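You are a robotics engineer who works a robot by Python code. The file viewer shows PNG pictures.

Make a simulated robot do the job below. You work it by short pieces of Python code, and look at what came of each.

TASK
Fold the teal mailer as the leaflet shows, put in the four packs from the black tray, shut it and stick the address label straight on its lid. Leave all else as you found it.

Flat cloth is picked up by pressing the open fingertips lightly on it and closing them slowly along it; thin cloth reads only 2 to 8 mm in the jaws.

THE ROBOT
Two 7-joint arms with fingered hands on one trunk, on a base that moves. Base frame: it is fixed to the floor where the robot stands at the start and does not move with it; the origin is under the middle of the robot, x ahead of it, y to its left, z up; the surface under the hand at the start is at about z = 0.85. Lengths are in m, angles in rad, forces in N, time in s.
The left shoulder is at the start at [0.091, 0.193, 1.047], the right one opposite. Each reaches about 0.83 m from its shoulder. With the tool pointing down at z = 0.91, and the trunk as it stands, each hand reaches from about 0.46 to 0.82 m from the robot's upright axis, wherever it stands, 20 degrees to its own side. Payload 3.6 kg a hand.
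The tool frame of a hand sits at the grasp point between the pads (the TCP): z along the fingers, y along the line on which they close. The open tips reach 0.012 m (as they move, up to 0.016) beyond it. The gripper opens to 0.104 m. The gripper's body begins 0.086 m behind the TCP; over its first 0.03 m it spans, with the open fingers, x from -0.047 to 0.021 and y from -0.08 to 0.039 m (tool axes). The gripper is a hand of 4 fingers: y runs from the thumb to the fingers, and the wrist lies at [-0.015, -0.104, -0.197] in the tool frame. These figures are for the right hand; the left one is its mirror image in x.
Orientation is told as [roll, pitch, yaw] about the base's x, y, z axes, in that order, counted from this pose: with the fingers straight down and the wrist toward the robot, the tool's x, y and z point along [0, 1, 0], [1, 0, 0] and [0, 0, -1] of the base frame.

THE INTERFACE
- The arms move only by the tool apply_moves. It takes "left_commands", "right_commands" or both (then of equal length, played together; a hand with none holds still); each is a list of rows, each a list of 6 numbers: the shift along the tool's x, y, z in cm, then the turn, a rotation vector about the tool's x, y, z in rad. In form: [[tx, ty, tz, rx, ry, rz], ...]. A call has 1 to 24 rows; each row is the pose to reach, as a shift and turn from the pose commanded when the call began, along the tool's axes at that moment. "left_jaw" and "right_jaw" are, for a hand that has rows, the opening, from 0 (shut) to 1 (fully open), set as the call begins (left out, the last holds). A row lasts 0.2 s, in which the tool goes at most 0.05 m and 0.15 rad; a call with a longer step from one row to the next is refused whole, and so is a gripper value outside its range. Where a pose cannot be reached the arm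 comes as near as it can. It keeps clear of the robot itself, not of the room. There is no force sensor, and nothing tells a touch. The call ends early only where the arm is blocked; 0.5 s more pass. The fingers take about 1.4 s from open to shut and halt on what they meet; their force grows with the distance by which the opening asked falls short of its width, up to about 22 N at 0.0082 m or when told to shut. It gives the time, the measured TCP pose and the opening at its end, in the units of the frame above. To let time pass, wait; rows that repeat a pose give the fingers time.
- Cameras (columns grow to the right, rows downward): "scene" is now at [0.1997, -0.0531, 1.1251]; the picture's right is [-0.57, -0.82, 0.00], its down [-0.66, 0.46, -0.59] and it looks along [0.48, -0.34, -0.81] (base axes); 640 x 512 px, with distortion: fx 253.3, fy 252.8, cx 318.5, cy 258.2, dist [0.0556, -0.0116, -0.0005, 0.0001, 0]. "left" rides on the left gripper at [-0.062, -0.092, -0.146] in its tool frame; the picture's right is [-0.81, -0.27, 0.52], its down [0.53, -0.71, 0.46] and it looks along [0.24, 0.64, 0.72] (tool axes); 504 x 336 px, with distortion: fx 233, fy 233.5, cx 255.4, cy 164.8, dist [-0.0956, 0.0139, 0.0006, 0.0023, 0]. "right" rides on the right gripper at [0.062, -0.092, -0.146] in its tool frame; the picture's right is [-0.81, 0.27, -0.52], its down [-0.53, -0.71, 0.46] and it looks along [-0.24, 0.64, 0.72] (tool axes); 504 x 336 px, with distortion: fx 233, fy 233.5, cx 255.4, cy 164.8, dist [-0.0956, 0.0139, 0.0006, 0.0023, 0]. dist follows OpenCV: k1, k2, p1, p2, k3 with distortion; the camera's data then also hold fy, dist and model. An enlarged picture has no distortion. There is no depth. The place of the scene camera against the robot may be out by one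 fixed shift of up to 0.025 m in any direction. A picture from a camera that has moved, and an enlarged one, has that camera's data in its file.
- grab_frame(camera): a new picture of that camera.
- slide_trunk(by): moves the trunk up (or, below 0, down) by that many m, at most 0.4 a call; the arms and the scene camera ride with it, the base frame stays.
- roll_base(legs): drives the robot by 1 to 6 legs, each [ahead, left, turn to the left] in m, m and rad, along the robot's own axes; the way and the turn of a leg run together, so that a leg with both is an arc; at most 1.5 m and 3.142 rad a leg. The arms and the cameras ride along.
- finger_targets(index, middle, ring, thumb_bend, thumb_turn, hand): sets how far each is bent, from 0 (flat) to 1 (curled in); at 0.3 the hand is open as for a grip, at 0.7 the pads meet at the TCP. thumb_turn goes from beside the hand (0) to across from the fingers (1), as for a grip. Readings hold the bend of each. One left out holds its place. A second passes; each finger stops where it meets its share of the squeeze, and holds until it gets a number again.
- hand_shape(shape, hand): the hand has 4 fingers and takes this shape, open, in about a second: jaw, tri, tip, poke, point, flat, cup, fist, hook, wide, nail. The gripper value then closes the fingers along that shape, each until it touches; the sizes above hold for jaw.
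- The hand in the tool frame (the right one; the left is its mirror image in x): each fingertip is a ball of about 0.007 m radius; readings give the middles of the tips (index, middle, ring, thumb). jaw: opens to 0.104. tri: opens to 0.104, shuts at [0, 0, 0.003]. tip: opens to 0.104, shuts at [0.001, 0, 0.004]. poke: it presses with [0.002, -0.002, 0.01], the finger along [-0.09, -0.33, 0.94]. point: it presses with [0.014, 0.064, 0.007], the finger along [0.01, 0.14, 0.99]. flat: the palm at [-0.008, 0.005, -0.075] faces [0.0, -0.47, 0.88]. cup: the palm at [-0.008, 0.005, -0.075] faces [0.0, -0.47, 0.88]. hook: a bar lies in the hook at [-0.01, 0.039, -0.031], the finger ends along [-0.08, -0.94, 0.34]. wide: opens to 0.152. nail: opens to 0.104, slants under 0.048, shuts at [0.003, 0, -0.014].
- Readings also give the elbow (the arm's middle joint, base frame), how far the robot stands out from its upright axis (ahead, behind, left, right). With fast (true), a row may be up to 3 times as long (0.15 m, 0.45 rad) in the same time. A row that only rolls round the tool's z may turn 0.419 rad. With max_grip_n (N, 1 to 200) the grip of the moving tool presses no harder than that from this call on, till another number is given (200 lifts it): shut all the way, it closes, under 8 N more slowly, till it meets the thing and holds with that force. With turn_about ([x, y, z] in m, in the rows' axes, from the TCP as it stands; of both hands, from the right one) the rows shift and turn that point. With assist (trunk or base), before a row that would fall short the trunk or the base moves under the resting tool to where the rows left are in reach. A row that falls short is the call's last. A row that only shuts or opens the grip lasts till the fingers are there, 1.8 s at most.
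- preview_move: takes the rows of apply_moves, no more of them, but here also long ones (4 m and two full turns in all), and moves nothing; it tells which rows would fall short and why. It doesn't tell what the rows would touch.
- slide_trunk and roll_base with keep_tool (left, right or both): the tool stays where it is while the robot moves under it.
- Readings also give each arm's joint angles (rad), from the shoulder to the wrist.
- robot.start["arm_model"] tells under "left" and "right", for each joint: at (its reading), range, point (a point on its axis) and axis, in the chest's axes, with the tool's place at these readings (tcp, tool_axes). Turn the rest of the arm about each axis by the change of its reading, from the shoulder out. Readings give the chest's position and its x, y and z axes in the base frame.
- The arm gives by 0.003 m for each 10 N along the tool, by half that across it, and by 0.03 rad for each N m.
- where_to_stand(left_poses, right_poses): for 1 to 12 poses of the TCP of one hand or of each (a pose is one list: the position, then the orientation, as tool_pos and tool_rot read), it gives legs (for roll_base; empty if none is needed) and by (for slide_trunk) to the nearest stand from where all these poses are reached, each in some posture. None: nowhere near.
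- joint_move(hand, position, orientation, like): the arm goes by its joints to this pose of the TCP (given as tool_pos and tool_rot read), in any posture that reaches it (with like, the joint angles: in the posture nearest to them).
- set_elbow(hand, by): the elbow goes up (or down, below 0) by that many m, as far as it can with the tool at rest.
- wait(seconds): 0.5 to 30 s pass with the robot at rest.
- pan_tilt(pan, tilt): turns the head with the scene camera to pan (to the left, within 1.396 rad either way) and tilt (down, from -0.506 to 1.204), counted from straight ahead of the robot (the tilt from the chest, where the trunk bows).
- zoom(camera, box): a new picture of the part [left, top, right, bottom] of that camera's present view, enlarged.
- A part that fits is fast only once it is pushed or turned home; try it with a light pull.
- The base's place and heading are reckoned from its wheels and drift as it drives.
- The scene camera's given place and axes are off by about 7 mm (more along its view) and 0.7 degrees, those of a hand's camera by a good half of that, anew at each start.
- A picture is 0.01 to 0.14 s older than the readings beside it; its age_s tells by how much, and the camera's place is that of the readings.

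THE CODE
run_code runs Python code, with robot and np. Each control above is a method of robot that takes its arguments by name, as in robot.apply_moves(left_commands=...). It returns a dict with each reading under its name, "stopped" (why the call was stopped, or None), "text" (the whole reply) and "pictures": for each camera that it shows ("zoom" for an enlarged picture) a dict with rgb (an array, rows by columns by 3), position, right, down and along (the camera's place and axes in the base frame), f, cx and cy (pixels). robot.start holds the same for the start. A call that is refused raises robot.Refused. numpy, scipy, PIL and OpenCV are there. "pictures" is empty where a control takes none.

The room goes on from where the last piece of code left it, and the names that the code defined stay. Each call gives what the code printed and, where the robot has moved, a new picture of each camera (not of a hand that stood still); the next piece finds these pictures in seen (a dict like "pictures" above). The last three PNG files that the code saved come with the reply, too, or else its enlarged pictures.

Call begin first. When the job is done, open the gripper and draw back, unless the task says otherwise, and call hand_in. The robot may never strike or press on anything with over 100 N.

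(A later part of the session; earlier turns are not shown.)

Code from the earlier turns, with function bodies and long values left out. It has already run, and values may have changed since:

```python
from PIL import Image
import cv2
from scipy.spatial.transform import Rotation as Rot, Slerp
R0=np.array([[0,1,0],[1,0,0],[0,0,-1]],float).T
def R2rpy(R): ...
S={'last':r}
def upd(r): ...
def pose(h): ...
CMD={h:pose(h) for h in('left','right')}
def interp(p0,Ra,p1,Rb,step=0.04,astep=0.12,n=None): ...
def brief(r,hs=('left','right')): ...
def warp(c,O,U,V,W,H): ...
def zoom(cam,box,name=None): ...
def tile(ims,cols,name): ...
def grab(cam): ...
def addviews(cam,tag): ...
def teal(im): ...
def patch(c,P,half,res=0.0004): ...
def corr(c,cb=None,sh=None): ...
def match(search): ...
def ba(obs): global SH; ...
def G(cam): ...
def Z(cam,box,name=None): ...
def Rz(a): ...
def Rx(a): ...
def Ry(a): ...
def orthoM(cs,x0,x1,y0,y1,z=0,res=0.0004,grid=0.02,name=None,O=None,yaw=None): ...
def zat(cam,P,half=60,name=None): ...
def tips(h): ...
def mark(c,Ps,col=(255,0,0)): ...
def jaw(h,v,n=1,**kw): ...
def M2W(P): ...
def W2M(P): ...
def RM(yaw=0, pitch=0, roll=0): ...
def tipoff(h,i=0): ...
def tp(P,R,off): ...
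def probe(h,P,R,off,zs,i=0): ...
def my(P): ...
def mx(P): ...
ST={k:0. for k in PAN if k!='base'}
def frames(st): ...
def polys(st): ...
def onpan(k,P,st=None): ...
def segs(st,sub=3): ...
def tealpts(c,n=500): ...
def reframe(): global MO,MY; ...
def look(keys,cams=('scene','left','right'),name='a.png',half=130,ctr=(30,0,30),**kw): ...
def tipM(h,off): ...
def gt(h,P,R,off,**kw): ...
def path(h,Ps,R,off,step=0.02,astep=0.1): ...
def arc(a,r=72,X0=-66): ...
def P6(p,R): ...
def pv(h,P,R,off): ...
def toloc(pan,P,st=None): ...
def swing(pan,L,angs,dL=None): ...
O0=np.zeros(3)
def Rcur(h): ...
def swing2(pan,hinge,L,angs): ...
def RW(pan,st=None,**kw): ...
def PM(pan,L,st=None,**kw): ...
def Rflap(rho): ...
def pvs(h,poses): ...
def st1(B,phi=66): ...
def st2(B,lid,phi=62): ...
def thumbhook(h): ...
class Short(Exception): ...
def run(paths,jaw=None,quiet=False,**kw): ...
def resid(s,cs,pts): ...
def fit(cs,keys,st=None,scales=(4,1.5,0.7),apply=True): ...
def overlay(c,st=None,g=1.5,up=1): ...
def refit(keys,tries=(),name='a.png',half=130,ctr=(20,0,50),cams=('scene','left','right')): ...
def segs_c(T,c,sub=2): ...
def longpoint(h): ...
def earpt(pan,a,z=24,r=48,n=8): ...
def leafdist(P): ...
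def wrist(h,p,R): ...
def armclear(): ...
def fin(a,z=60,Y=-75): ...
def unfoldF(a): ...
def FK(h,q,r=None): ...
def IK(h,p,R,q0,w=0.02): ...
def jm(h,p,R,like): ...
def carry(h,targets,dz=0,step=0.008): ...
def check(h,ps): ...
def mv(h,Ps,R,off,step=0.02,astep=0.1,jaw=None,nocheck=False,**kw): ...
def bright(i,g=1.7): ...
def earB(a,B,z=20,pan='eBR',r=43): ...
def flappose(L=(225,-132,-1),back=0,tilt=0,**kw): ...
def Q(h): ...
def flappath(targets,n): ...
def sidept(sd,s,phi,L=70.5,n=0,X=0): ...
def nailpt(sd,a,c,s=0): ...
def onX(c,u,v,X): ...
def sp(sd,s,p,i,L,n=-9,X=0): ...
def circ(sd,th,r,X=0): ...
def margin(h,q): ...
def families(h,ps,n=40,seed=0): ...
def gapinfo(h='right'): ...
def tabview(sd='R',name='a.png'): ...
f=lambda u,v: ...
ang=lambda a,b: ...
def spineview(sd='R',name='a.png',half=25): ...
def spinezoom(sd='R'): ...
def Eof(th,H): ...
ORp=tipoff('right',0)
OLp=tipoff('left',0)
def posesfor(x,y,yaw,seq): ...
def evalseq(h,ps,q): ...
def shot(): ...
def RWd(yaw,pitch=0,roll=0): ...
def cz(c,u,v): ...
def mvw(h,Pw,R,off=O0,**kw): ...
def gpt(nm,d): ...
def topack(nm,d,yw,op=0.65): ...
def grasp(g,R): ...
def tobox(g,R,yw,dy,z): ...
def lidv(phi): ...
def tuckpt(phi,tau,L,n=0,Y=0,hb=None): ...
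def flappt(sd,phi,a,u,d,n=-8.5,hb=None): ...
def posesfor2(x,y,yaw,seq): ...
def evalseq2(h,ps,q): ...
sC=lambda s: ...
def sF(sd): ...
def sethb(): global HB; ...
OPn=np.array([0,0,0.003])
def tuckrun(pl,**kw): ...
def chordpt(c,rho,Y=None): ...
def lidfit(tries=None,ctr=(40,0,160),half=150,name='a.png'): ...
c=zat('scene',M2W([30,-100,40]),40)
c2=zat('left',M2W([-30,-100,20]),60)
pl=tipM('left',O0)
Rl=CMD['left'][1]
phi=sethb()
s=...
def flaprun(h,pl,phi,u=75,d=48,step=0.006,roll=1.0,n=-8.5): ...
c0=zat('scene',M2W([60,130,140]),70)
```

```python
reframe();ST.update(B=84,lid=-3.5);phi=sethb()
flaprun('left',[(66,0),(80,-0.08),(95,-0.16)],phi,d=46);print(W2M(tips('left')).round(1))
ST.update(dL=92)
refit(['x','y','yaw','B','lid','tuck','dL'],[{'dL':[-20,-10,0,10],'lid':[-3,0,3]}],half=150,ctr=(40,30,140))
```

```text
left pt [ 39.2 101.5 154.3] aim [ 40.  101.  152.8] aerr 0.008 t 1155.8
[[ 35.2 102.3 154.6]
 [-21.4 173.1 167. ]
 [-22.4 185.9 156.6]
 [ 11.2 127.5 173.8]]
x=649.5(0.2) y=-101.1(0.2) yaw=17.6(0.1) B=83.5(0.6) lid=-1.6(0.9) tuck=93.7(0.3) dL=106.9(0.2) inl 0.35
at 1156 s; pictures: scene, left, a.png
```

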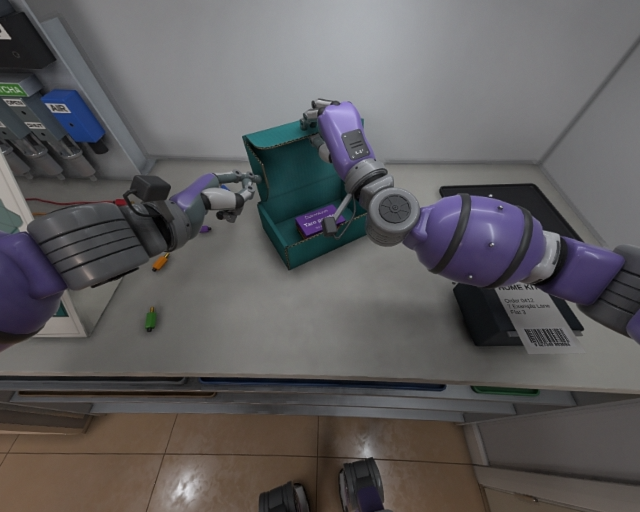

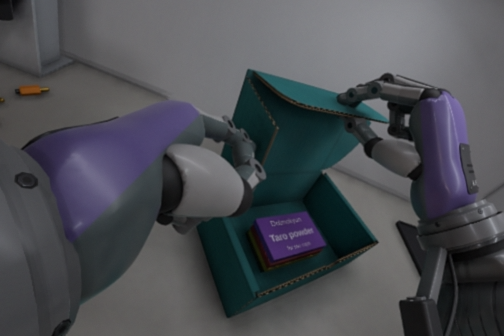

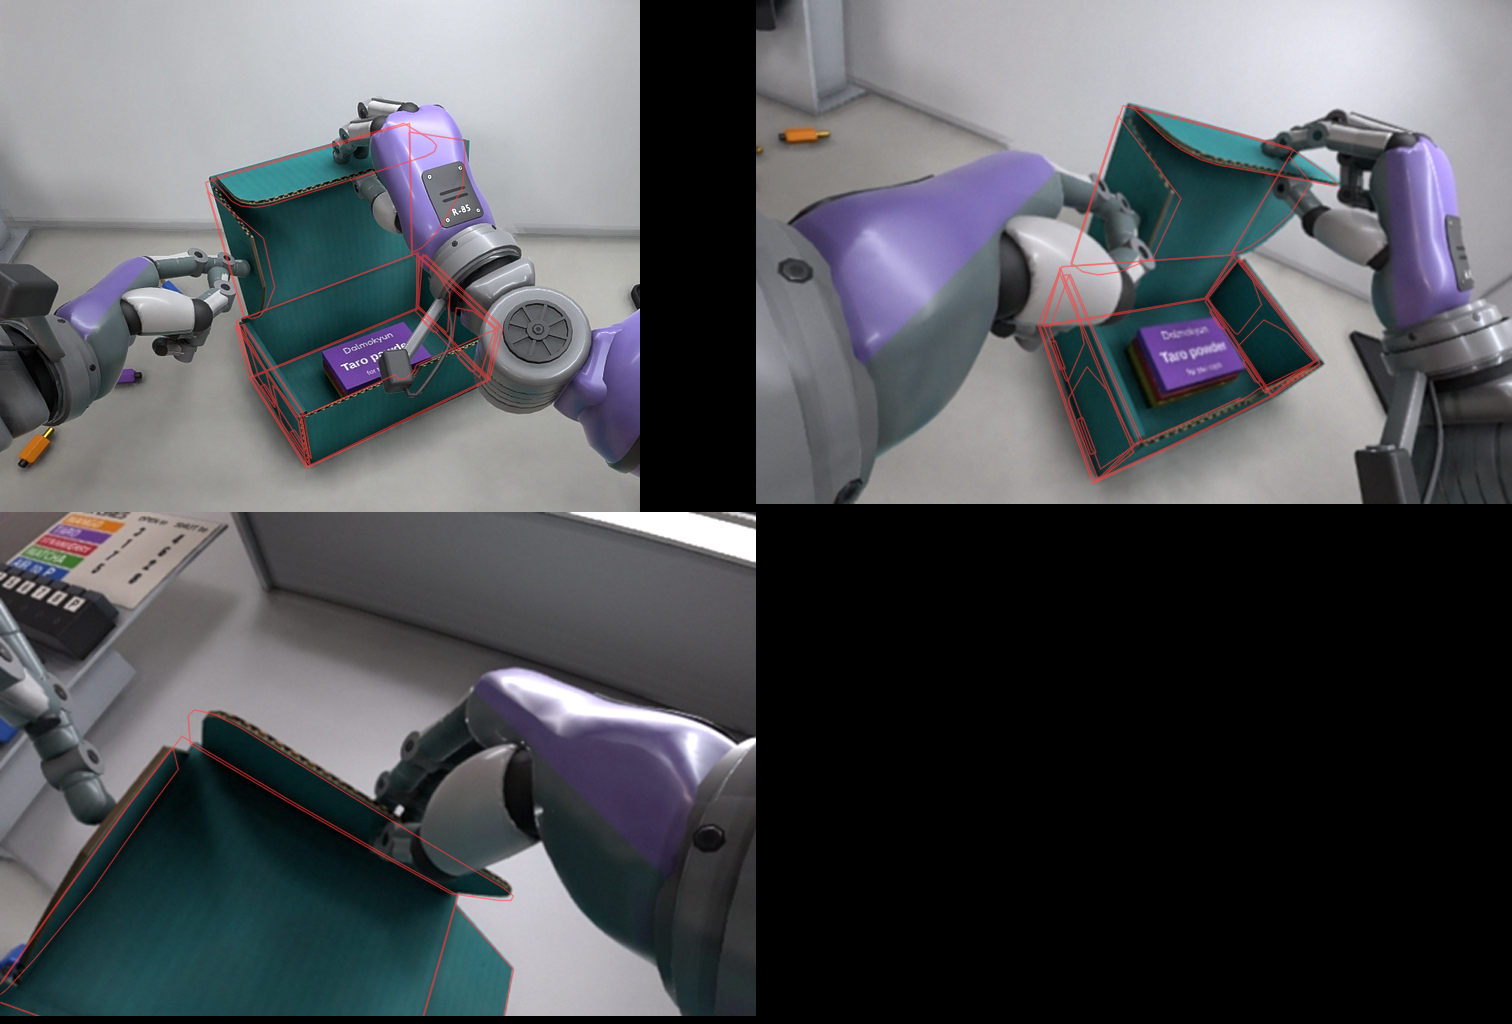

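```python
ST.update(dL=90,y=-104)
refit(['x','y','z','yaw','rx','ry','B','lid','tuck','dL'],[{'rx':[0,1,2,3],'y':[-3,0,3]},{'dL':[-10,-5,0,5,10]}],half=150,ctr=(40,30,140))
```

```text
x=650.8(0.3) y=-106.0(0.2) z=851.5(0.3) yaw=17.3(0.1) rx=0.2(0.1) ry=-1.0(0.2) B=84.8(0.6) lid=-7.2(0.9) tuck=96.1(0.3) dL=94.6(0.2) inl 0.44
at 1156 s; pictures: a.png
```

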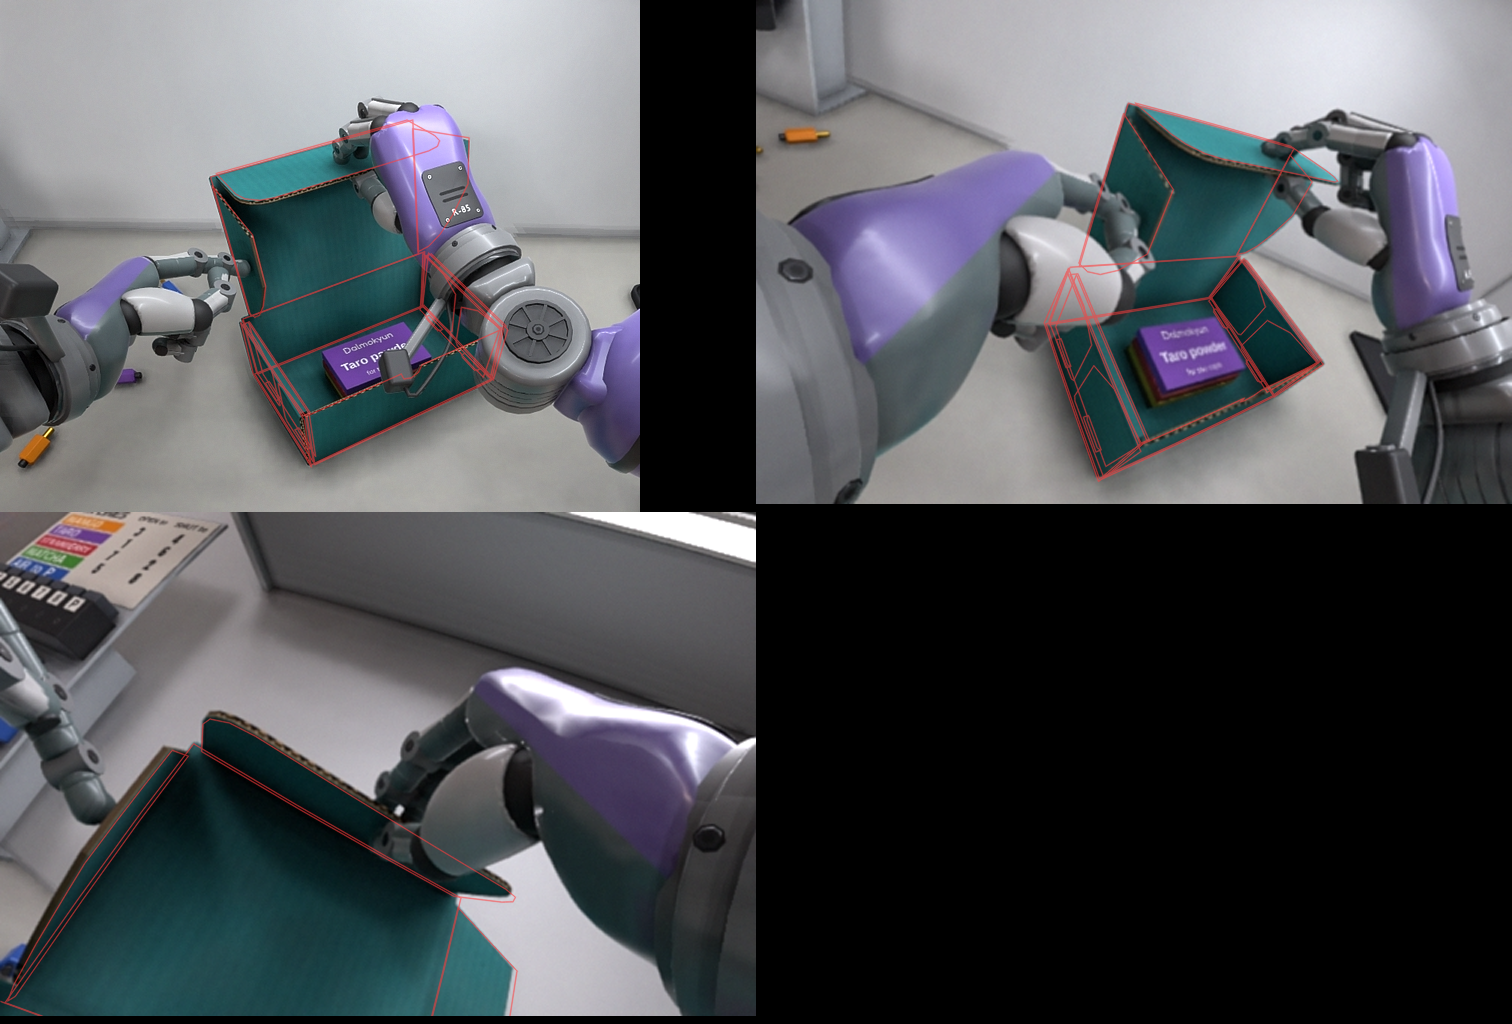

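```python
ST.update(z=851.4,rx=0,ry=0,B=83,lid=-5);reframe();phi=sethb()
flaprun('left',[(104,-0.25),(113,-0.32)],phi,d=46);print(W2M(tips('left')).round(1))
ST.update(dL=110)
refit(['x','y','yaw','B','lid','tuck','dL'],[{'dL':[-5,0,5]}],half=150,ctr=(40,30,140),name='b.png')
flaprun('left',[(95,-0.25),(75,-0.2),(60,-0.2)],phi,d=46,step=0.01)
p=tipM('left',OLp);mv('left',[p+[-40,40,10]],CMD['left'][1],OLp)
ST.update(dL=78)
refit(['x','y','yaw','B','lid','tuck','dL'],[{'dL':[-10,-5,0,5,10]}],half=150,ctr=(40,30,140))
```

```text
left pt [ 45.2  87.  154.5] aim [ 45.8  86.4 153.8] aerr 0.006 t 1157.0
[[ 44.2  89.2 155.3]
 [ -3.1 167.5 166.9]
 [ -2.  180.3 156.4]
 [ 21.7 117.3 173.8]]
x=652.0(0.2) y=-106.1(0.1) yaw=17.4(0.1) B=87.2(0.5) lid=-9.4(0.8) tuck=96.4(0.2) dL=112.8(0.2) inl 0.39
left pt [ 54.4 126.3 153.7] aim [ 55.6 126.9 151.7] aerr 0.010 t 1158.5
left pt [ 14.7 168.1 163.2] aim [ 15.6 166.9 161.7] aerr 0.010 t 1159.7
x=651.8(0.2) y=-106.5(0.2) yaw=17.2(0.1) B=86.1(0.4) lid=-7.9(0.6) tuck=96.1(0.2) dL=73.4(0.2) inl 0.43
at 1160 s; pictures: scene, left, b.png, a.png
```

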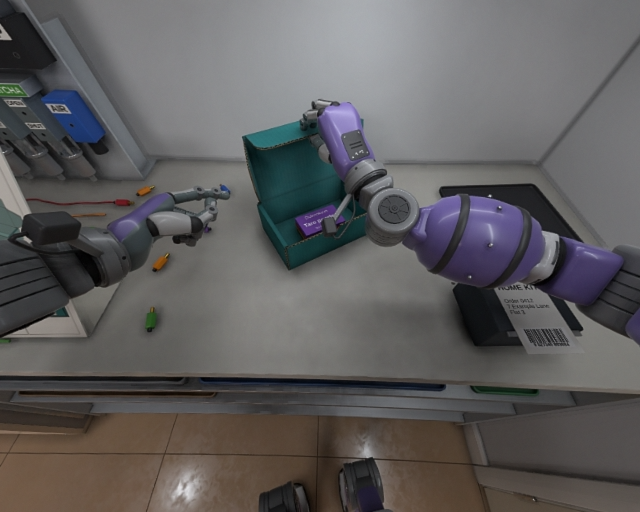

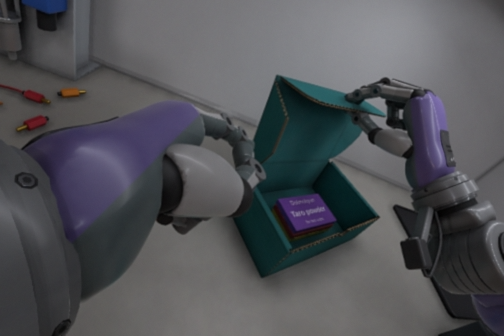

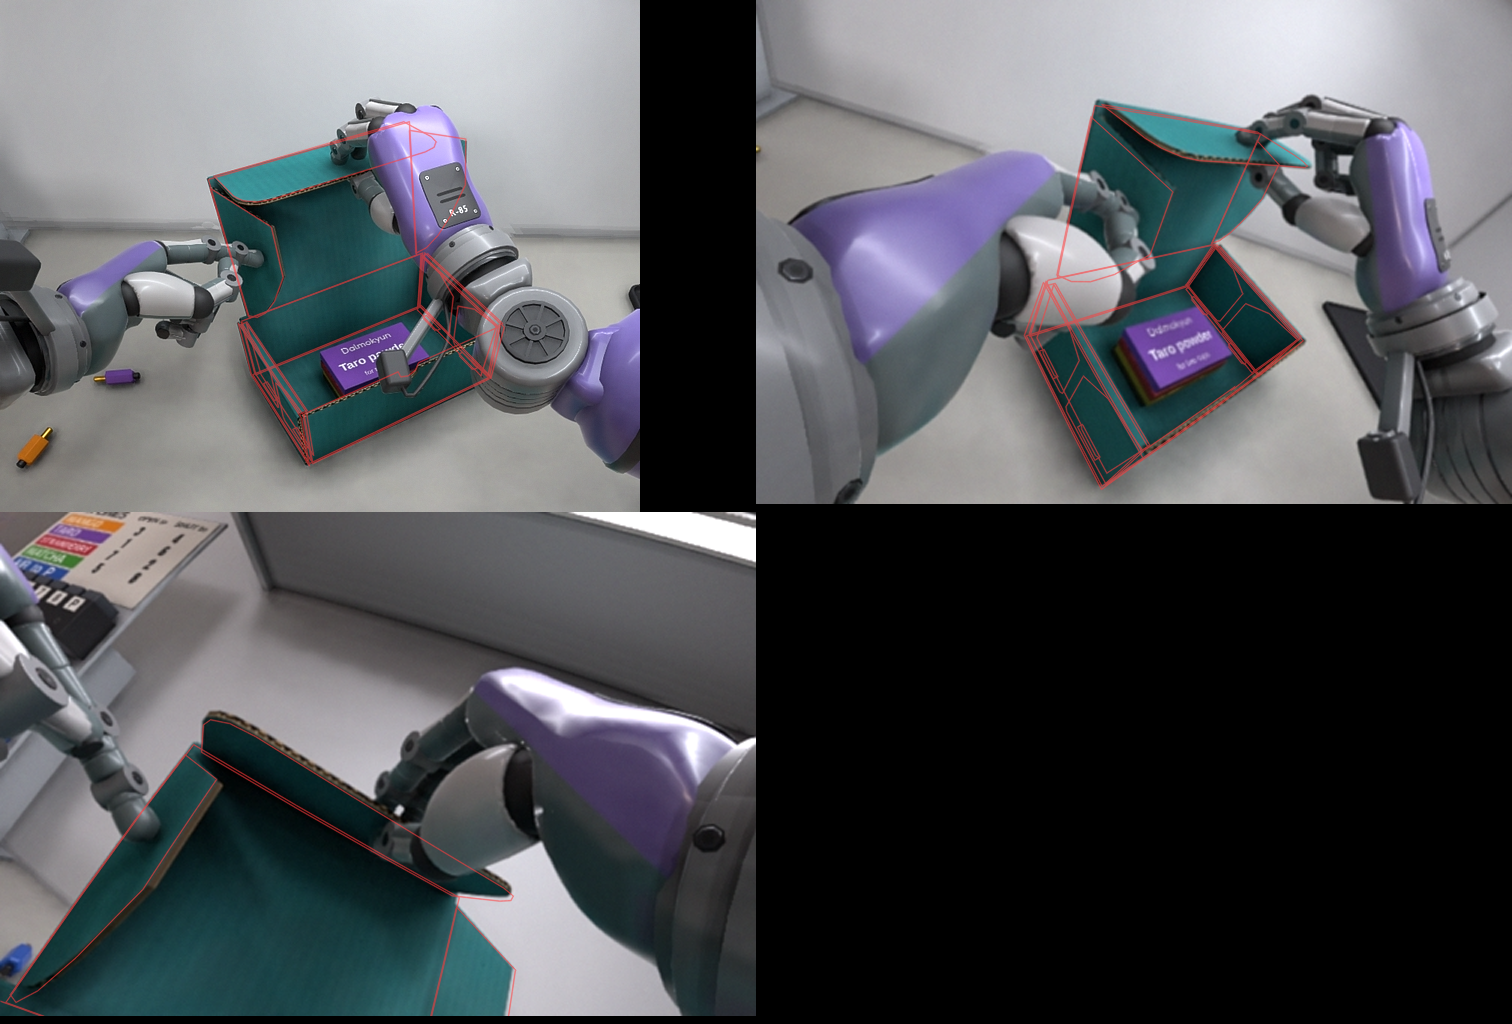

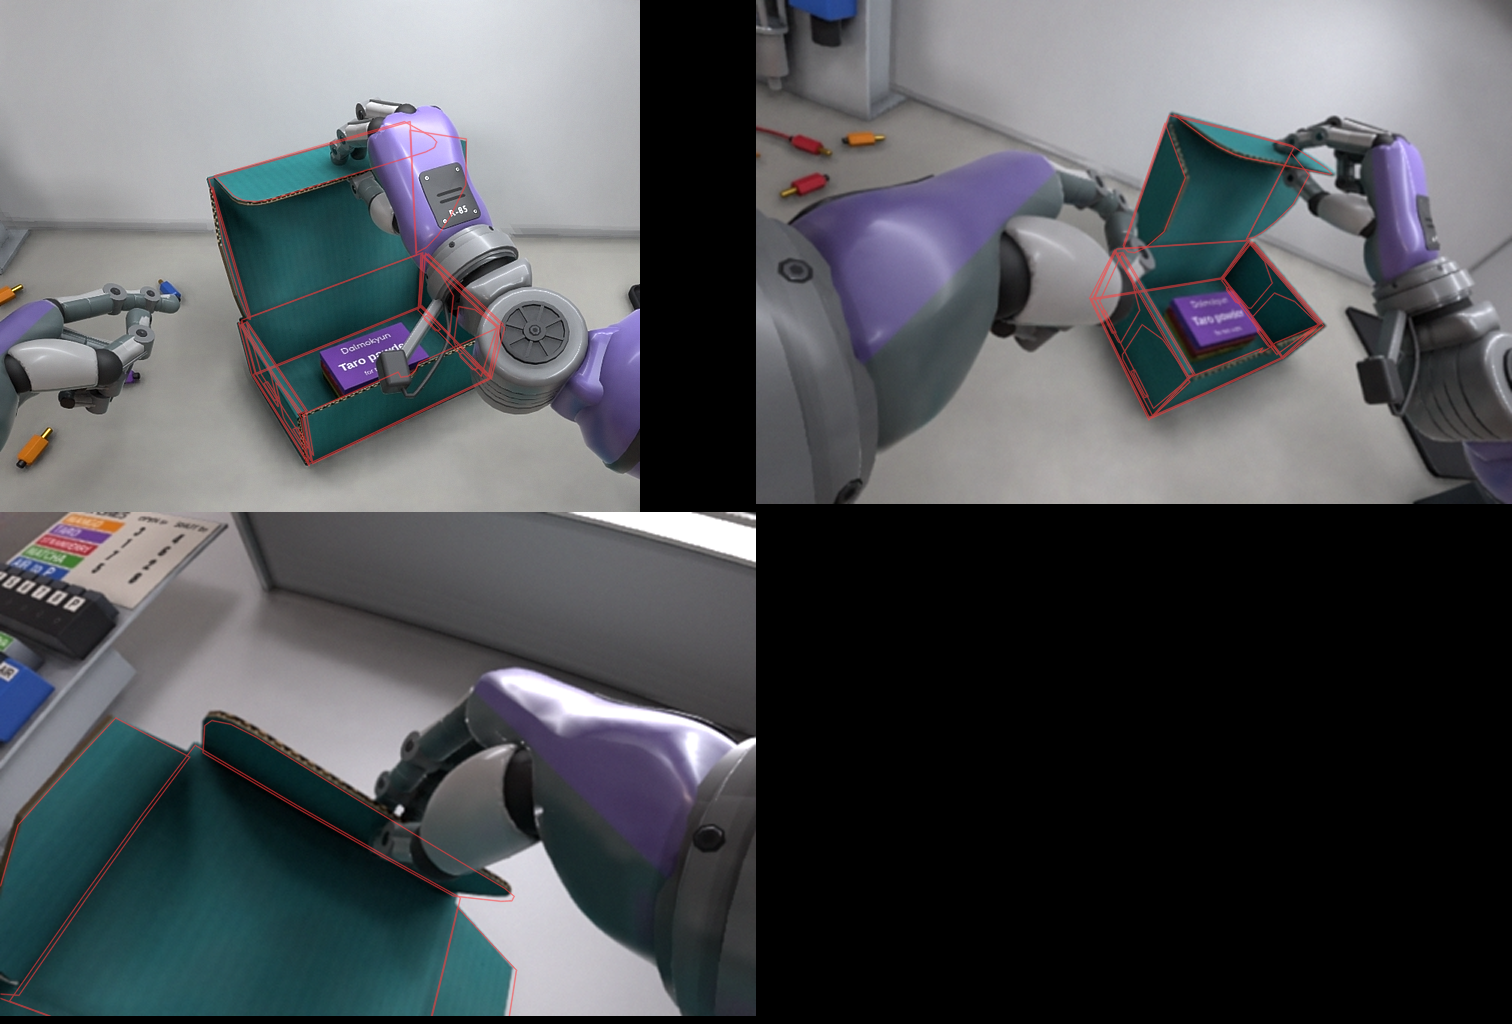

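```python
ST.update(B=84,lid=-5.8);reframe();phi=sethb()
flaprun('left',[(60,-0.15),(80,-0.2),(100,-0.28),(112,-0.35),(121.5,-0.42)],phi,d=46,step=0.008);print(W2M(tips('left')).round(1))
ST.update(dL=121)
refit(['x','y','yaw','B','lid','tuck','dL'],[{'dL':[-5,0,5]}],half=150,ctr=(40,30,140),name=None)
flaprun('left',[(105,-0.3),(85,-0.2),(65,-0.2)],phi,d=46,step=0.01)
p=tipM('left',OLp);mv('left',[p+[-40,40,10]],CMD['left'][1],OLp)
ST.update(dL=81)
refit(['x','y','yaw','B','lid','tuck','dL'],[{'dL':[-10,-5,0,5,10]}],half=150,ctr=(40,30,140))
c=zat('scene',M2W([62,100,76]),18);Image.fromarray(bright(c,2.2)).save('b.png')
```

```text
left pt [ 46.6  81.6 154.2] aim [ 46.2  79.7 153.4] aerr 0.005 t 1163.5
[[ 44.4  82.2 154.7]
 [  6.6 166.5 166.8]
 [  9.1 179.2 156.4]
 [ 26.1 113.9 173.6]]
x=649.6(0.1) y=-107.2(0.1) yaw=17.6(0.1) B=86.0(0.5) lid=-9.4(0.8) tuck=96.9(0.2) dL=118.4(0.2) inl 0.39
left pt [ 51.1 124.2 153.4] aim [ 51.6 123.6 152.3] aerr 0.006 t 1165.1
left pt [ 10.5 163.7 162.1] aim [ 11.6 163.6 162.3] aerr 0.006 t 1166.1
x=651.0(0.2) y=-105.4(0.1) yaw=16.8(0.1) B=86.8(0.4) lid=-9.0(0.6) tuck=96.2(0.2) dL=81.0(0.2) inl 0.47
at 1166 s; pictures: scene, left, a.png, b.png
```

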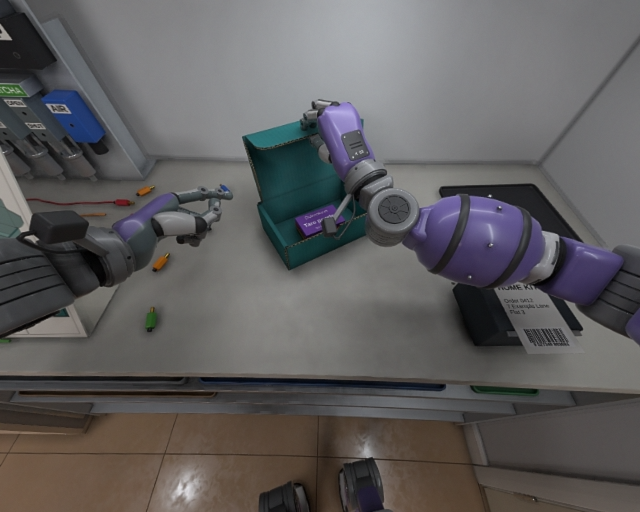

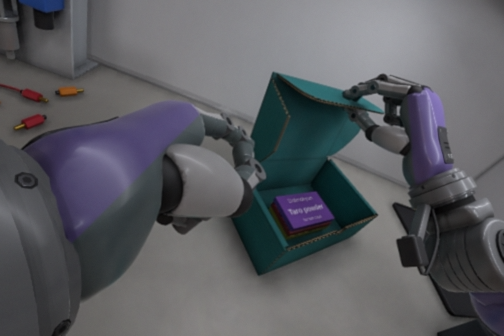

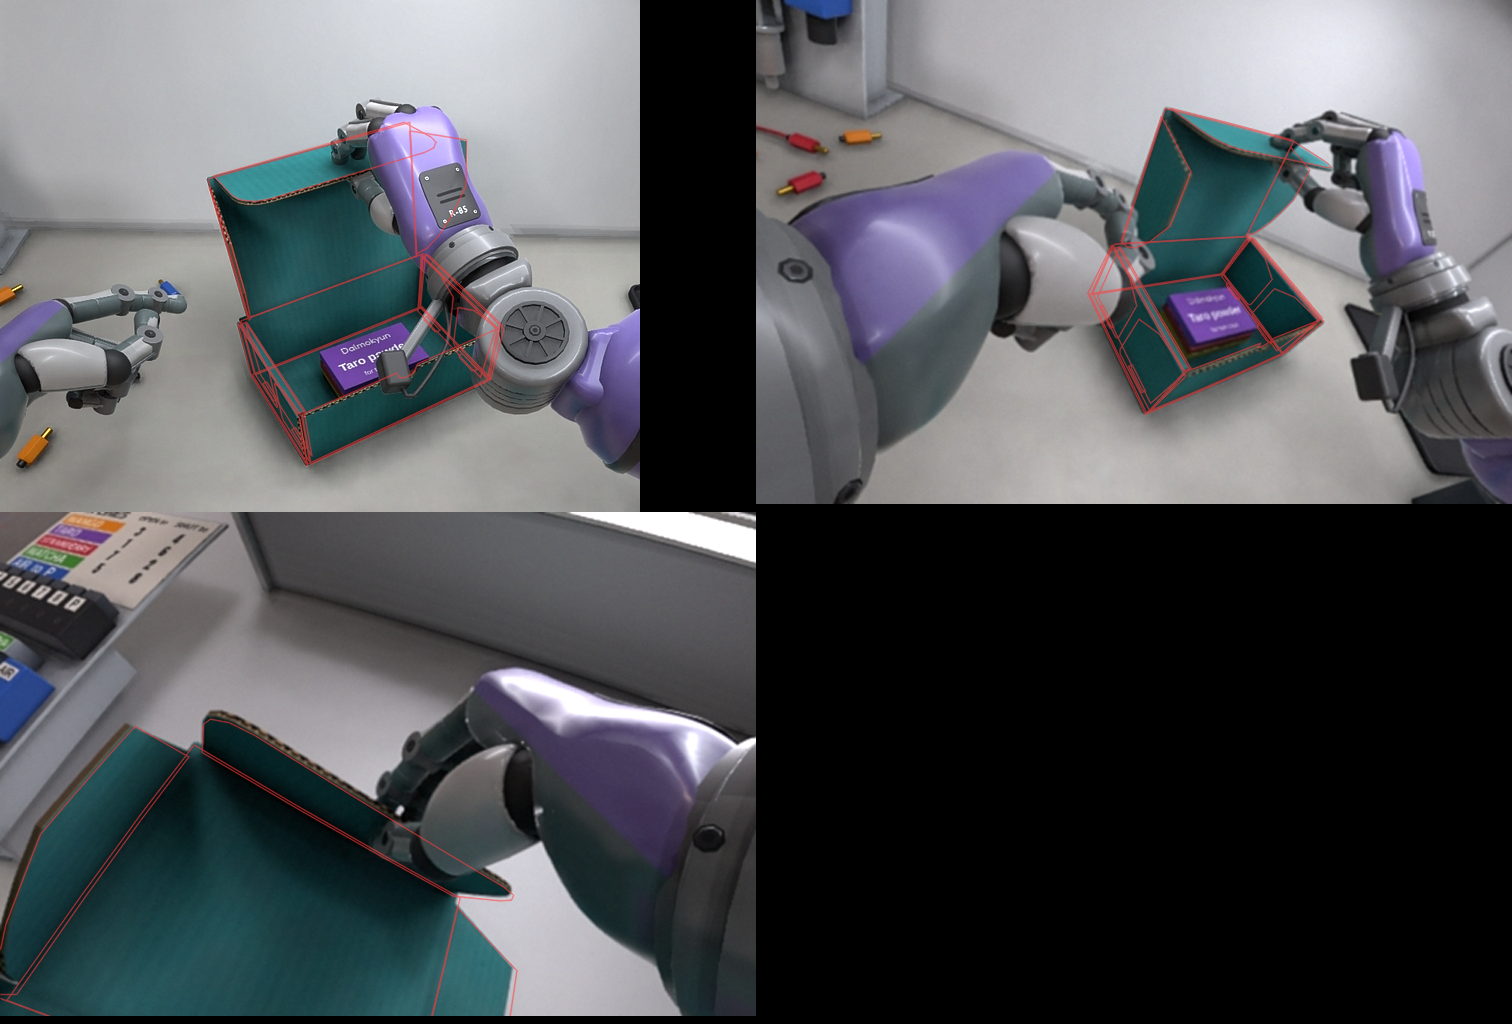

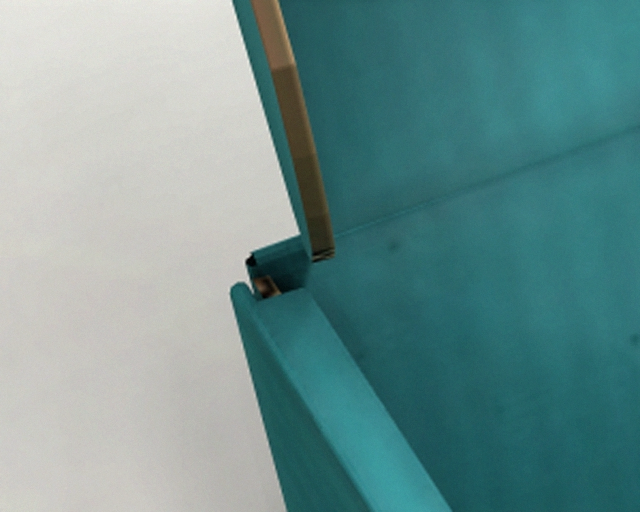

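```python
ST.update(B=85,lid=-7.2);reframe();phi=sethb()
def sTL(yw,Y=25):
    out=[]
    for f,t,L,p in [(-3,67,100,-1.0),(-3,67,48,-1.0),(-5,90,48,-1.15),(10,80,48,-1.25),(28,75,48,-1.35)]:
        R=Ry(p)@Rot.from_rotvec([0,0,0]).as_matrix();out.append((tuckpt(f,t,L,Y=Y),yw,p,0,OPn))
    return out
def sFR():
    return [([0,-200,180],0.3,0,0.5,ORp),([105,-200,150],-0.15,0,1.0,ORp)]+[(flappt('R',-4,a,75,46),yw,0,1.0,ORp) for a,yw in [(-12,-0.15),(30,-0.1),(60,0),(92,0.1)]]+[(flappt('R',f,92,80,46),0,0,1.0,ORp) for f in [15,28]]
for c in [(651,-105,17),(651,-105,5),(651,-105,-3)]:
    print(c,'R',evalseq2('right',posesfor2(*c,sFR()),Q('right')))
    for yw in [0,-0.3]:
        print('    L',yw,evalseq2('left',posesfor2(*c,sTL(yw)),Q('left')))
```

```text
(651, -105, 17) R m 0.13 e 0.002 prn 0.045 wd 0.51-0.61 z 0.96
    L 0 m 0.01 e 0.001 leaf 0.218 wd 0.43-0.48 z 0.97
    L -0.3 m 0.06 e 0.001 leaf 0.190 wd 0.38-0.44 z 0.97
(651, -105, 5) R m 0.27 e 0.001 prn 0.062 wd 0.44-0.54 z 0.94
    L 0 m 0.01 e 0.001 leaf 0.202 wd 0.39-0.45 z 0.97
    L -0.3 m 0.41 e 0.001 leaf 0.179 wd 0.36-0.42 z 0.97
(651, -105, -3) R m 0.37 e 0.001 prn 0.067 wd 0.40-0.49 z 0.93
    L 0 m 0.15 e 0.001 leaf 0.187 wd 0.38-0.44 z 0.97
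    L -0.3 m 0.41 e 0.001 leaf 0.180 wd 0.35-0.42 z 0.97
at 1166 s; pictures: none, as the robot has not moved
```

```python
pr=tipM('right',OPn);pa=W2M(pose('right')[0]+pose('right')[1]@OPn);YT=pr[1];print(pr,pa,'L',np.linalg.norm((pa-tuckpt(phi,0,0))[[0,2]]))
ST.update(B=86);sethb()
mv('right',[tuckpt(-6,82,45,Y=YT),tuckpt(-4,68,45,Y=YT)],[RM(0.0,-1.18),RM(0.0,-1.1)] if False else [Rz(R2rpy(CMD['right'][1])[2])@Ry(p)@R0 for p in (-1.18,-1.1)],OPn,step=0.004)
ST.update(lid=0,tuck=68);lidfit([{'lid':[-4,0,4],'tuck':[-6,-3,0,3,6]}],name='b.png')
carry('right',[[ST['x']-3,ST['y'],2]])
lidfit([{'yaw':[0,3,6,9,12],'x':[-10,-5,0,5,10]},{'lid':[-4,0,4],'tuck':[-6,-3,0,3,6]}]);brief(S['last'],['right'])
```

```text
[ 55.3526 -13.4646 202.0823] [ 54.1483 -12.3783 206.468 ] L 46.34079487912997
right pt [ 39.2 -12.6 219.8] aim [ 39.6 -13.5 219.2] aerr 0.007 t 1168.0
x=652.2(0.2) y=-105.3(0.1) yaw=17.0(0.1) B=88.2(0.4) lid=-3.2(0.6) tuck=72.9(0.2) inl 0.46
phi -5.0 tau 72.9
every row is in reach
right at [ 30.  -22.4 220.8]
x=654.3(0.2) y=-112.1(0.1) yaw=10.7(0.1) B=87.7(0.3) lid=-0.5(0.4) tuck=71.6(0.2) inl 0.52
phi -2.8 tau 71.6
right pos [ 0.6862 -0.1182  1.0713] rot [-0.006 -1.099  0.   ] gap 0.0 elbow [0.3328, -0.3874, 1.035] q [1.225, 0.759, -1.114, 2.129, -0.656, -1.182, 1.459]
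at 1170 s; pictures: scene, right, b.png, a.png
```

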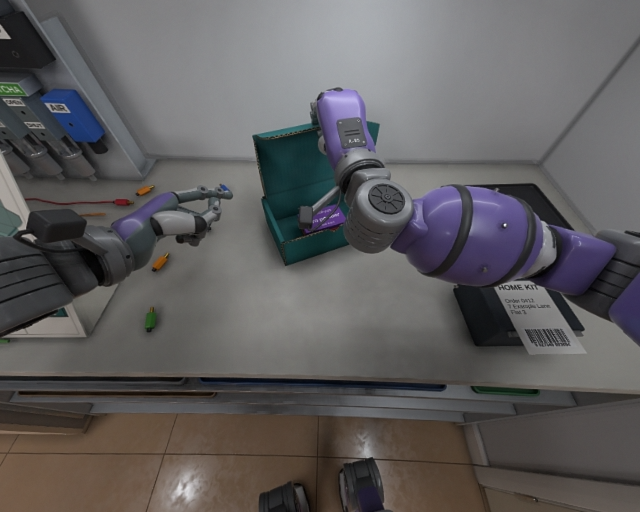

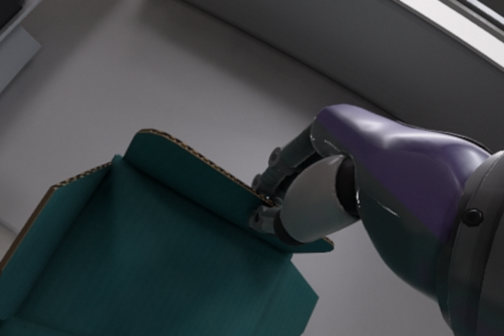

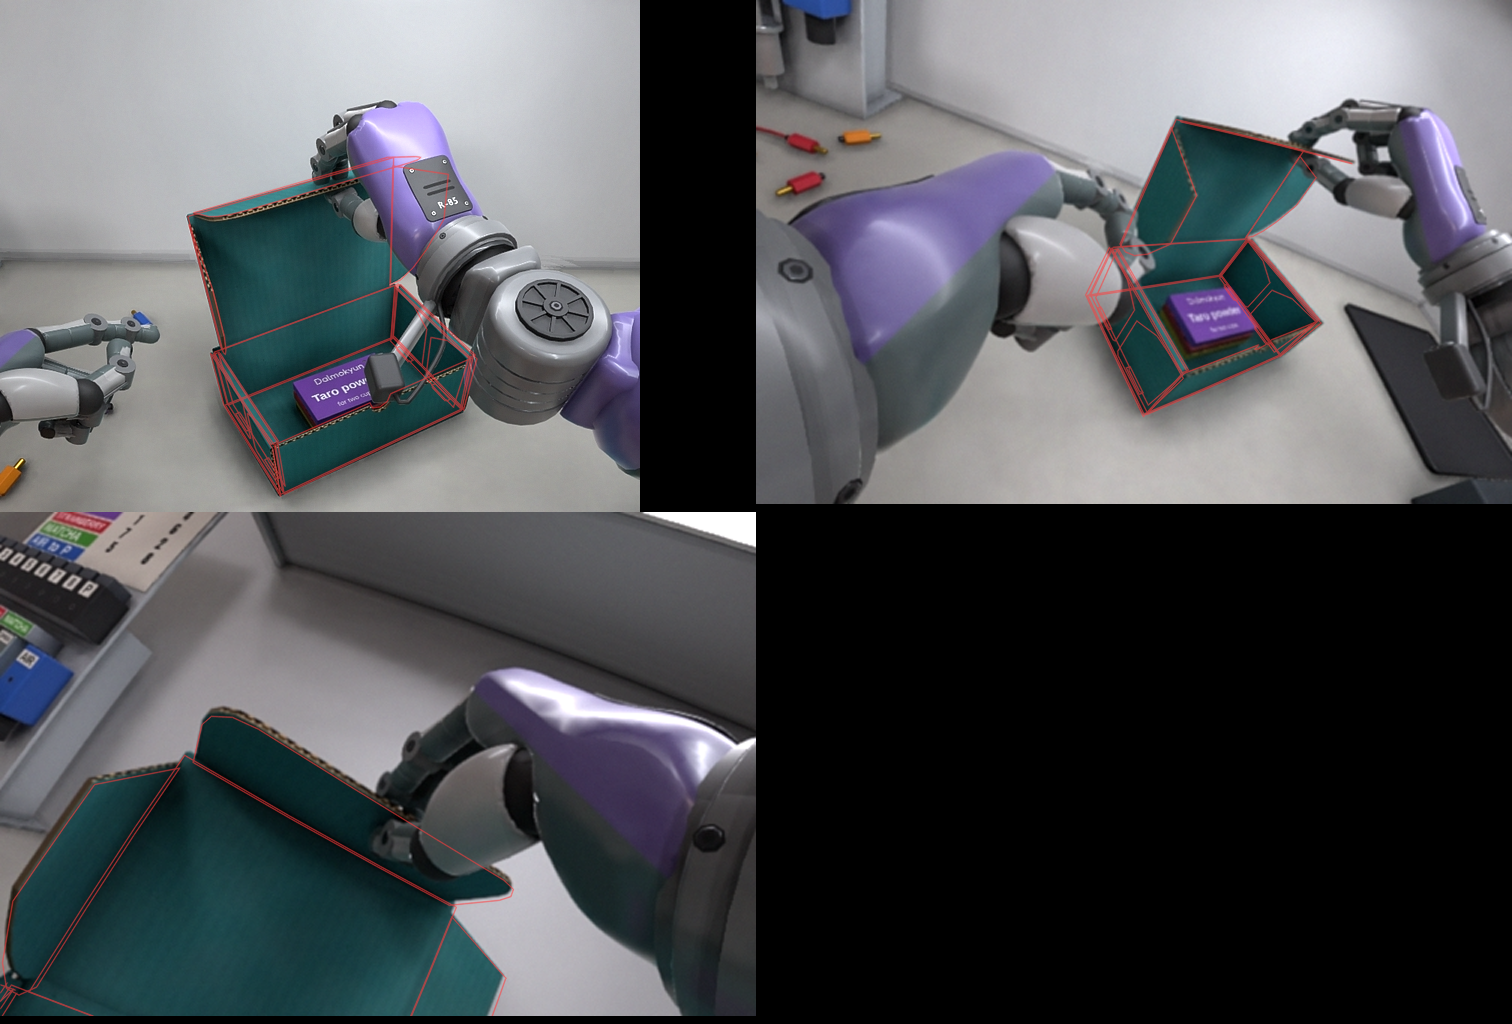

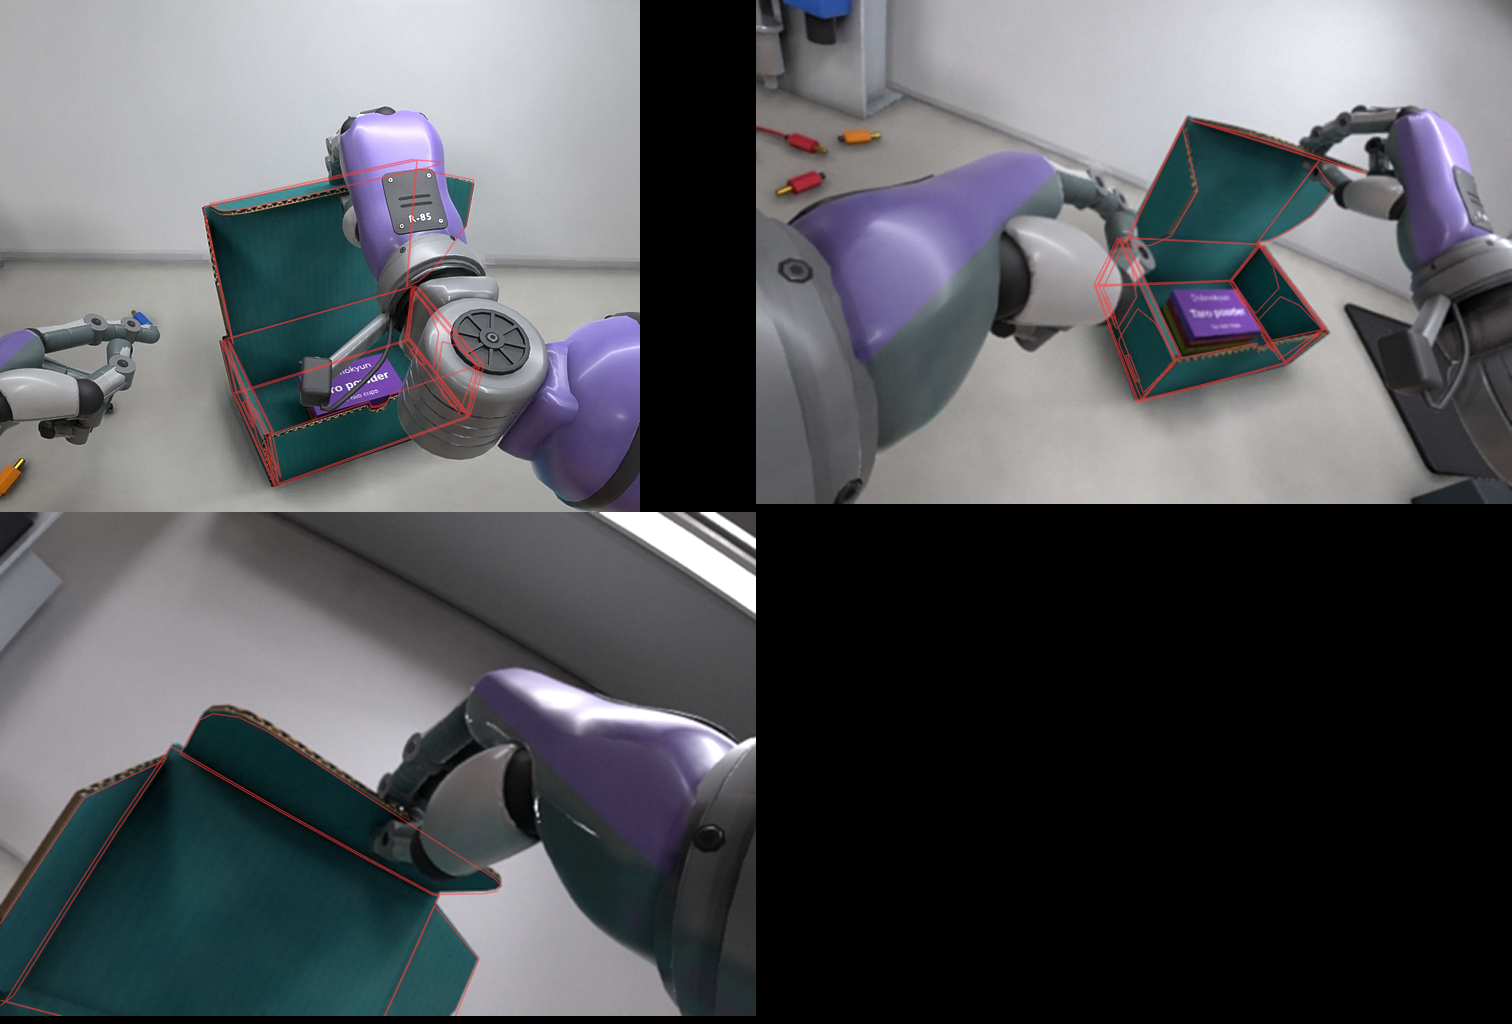

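```python
carry('right',[[ST['x']-4,ST['y']+6,1]],dz=4)
lidfit([{'yaw':[0,3,6,9],'x':[-10,-5,0,5,10],'y':[-8,-4,0]},{'lid':[-4,0,4],'tuck':[-6,-3,0,3,6]}],name=None)
jaw('right',0.3,n=3,max_grip_n=200)
p,R=CMD['right'];run({'right':interp(p,R,p-R[:,2]*0.06,R,0.015)})
p,R=CMD['right'];p2=np.array([0.60,-0.27,1.10]);R2=RWd(0.3,-0.4)
ps=interp(p,R,p2,R2,0.025,0.1);check('right',ps);run({'right':ps});brief(S['last'],['right'])
ST.update(tuck=65)
refit(['x','y','yaw','B','lid','tuck','dL','dR'],[{'lid':[-4,0,4],'tuck':[-6,-3,0,3,6]}],half=150,ctr=(40,0,140))
```

```text
every row is in reach
right at [ 24.2 -18.9 224.3]
x=642.6(0.1) y=-105.2(0.1) yaw=0.7(0.1) B=88.8(0.5) lid=-4.1(0.8) tuck=68.1(0.3) inl 0.44
phi -5.4 tau 68.1
right at [-24.4   6.2 252.8]
right at [ -97.3 -144.9  251.6]
right pos [ 0.5999 -0.2723  1.1021] rot [ 0.003 -0.402  0.297] gap 0.0309 elbow [0.2066, -0.5003, 1.1878] q [1.419, 1.471, -0.796, 2.201, 1.131, -0.81, 0.583]
x=641.7(0.1) y=-104.2(0.1) yaw=-1.2(0.1) B=83.9(0.4) lid=3.4(0.7) tuck=69.4(0.5) dL=80.7(0.3) dR=0.3(0.7) inl 0.66
at 1178 s; pictures: scene, right, a.png
```

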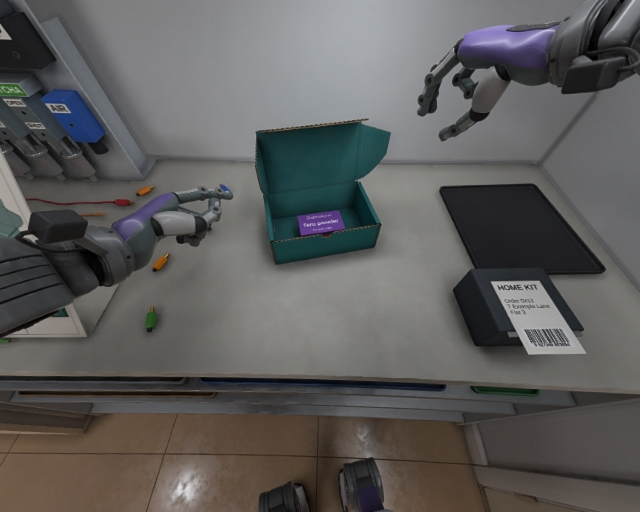

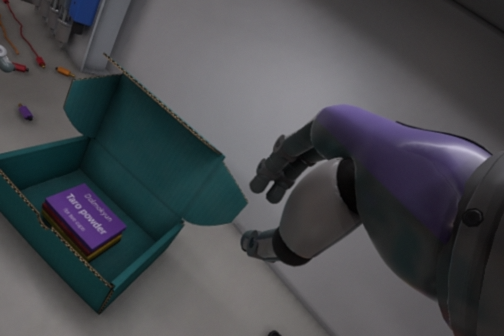

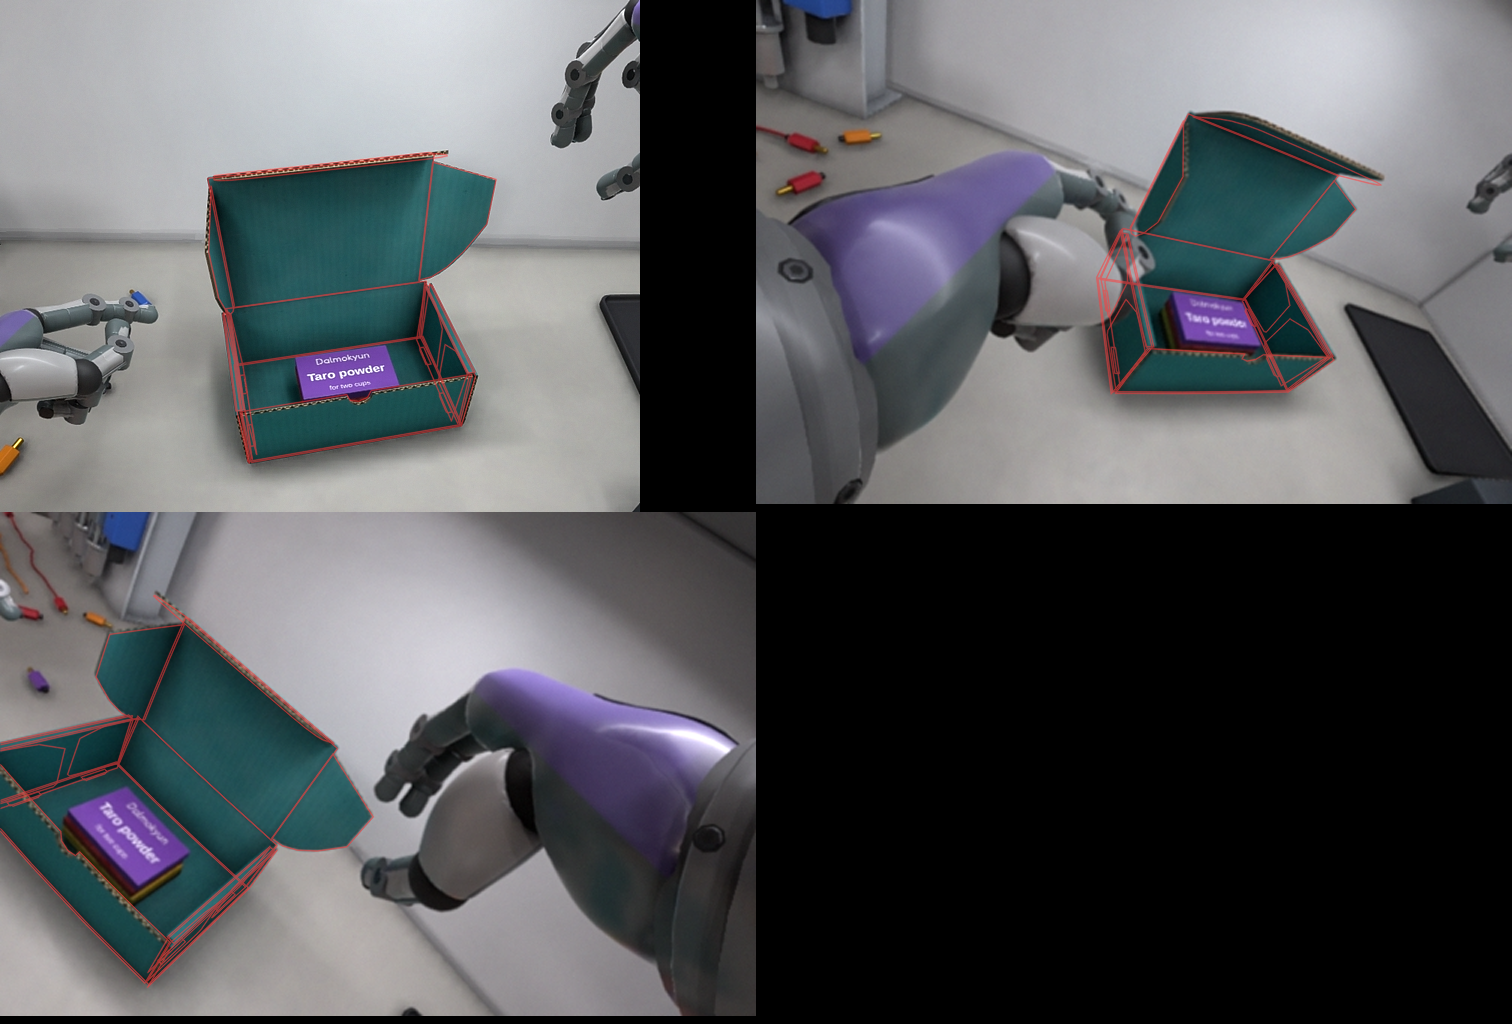

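```python
ST.update(B=85,lid=2.3,tuck=68);reframe();phi=sethb()
def RT_(p,dl=-0.2): return RM(0,p)@Ry(dl)
YL=12
print(tipM('left',O0))
mv('left',[[-90,150,215]],RM(-0.3,-0.5,-0.3),O0,step=0.025,astep=0.1);armclear()
upd(robot.hand_shape(shape='tri',hand='left'));jaw('left',0.35,n=2)
mv('left',[tuckpt(phi,68,120,Y=YL+30),tuckpt(phi,68,85,Y=YL)],RT_(-1.1),OPn,step=0.02,astep=0.1);armclear();brief(S['last'],['left'])
refit(['x','y','yaw','B','lid','tuck'],half=150,ctr=(40,0,160))
```

```text
[-94.5079 157.0086 151.3271]
left pt [-90.7 150.6 214. ] aim [-90 150 215] aerr 0.006 t 1180.0
left forearm axis to leaflet 0.264 wrist [0.408 0.175 1.176] elbow [0.3229 0.4506 1.1743] | right elbow [0.2086, -0.5004, 1.1866]
left pt [ -0.2  11.8 236.7] aim [  1.1  12.  235.1] aerr 0.009 t 1185.3
left forearm axis to leaflet 0.176 wrist [ 0.424 -0.033  1.083] elbow [0.4399 0.2576 1.0858] | right elbow [0.2063, -0.5027, 1.1902]
left pos [ 0.6391 -0.0917  1.0886] rot [-0.212 -1.094 -0.014] gap 0.0354 elbow [0.4399, 0.2576, 1.0858] q [1.649, 0.297, -1.614, 2.004, -0.557, -1.524, 1.665]
x=643.2(0.2) y=-104.3(0.2) yaw=-1.5(0.1) B=81.3(0.4) lid=7.7(0.7) tuck=63.1(0.4) inl 0.48
at 1185 s; pictures: scene, left, a.png
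```

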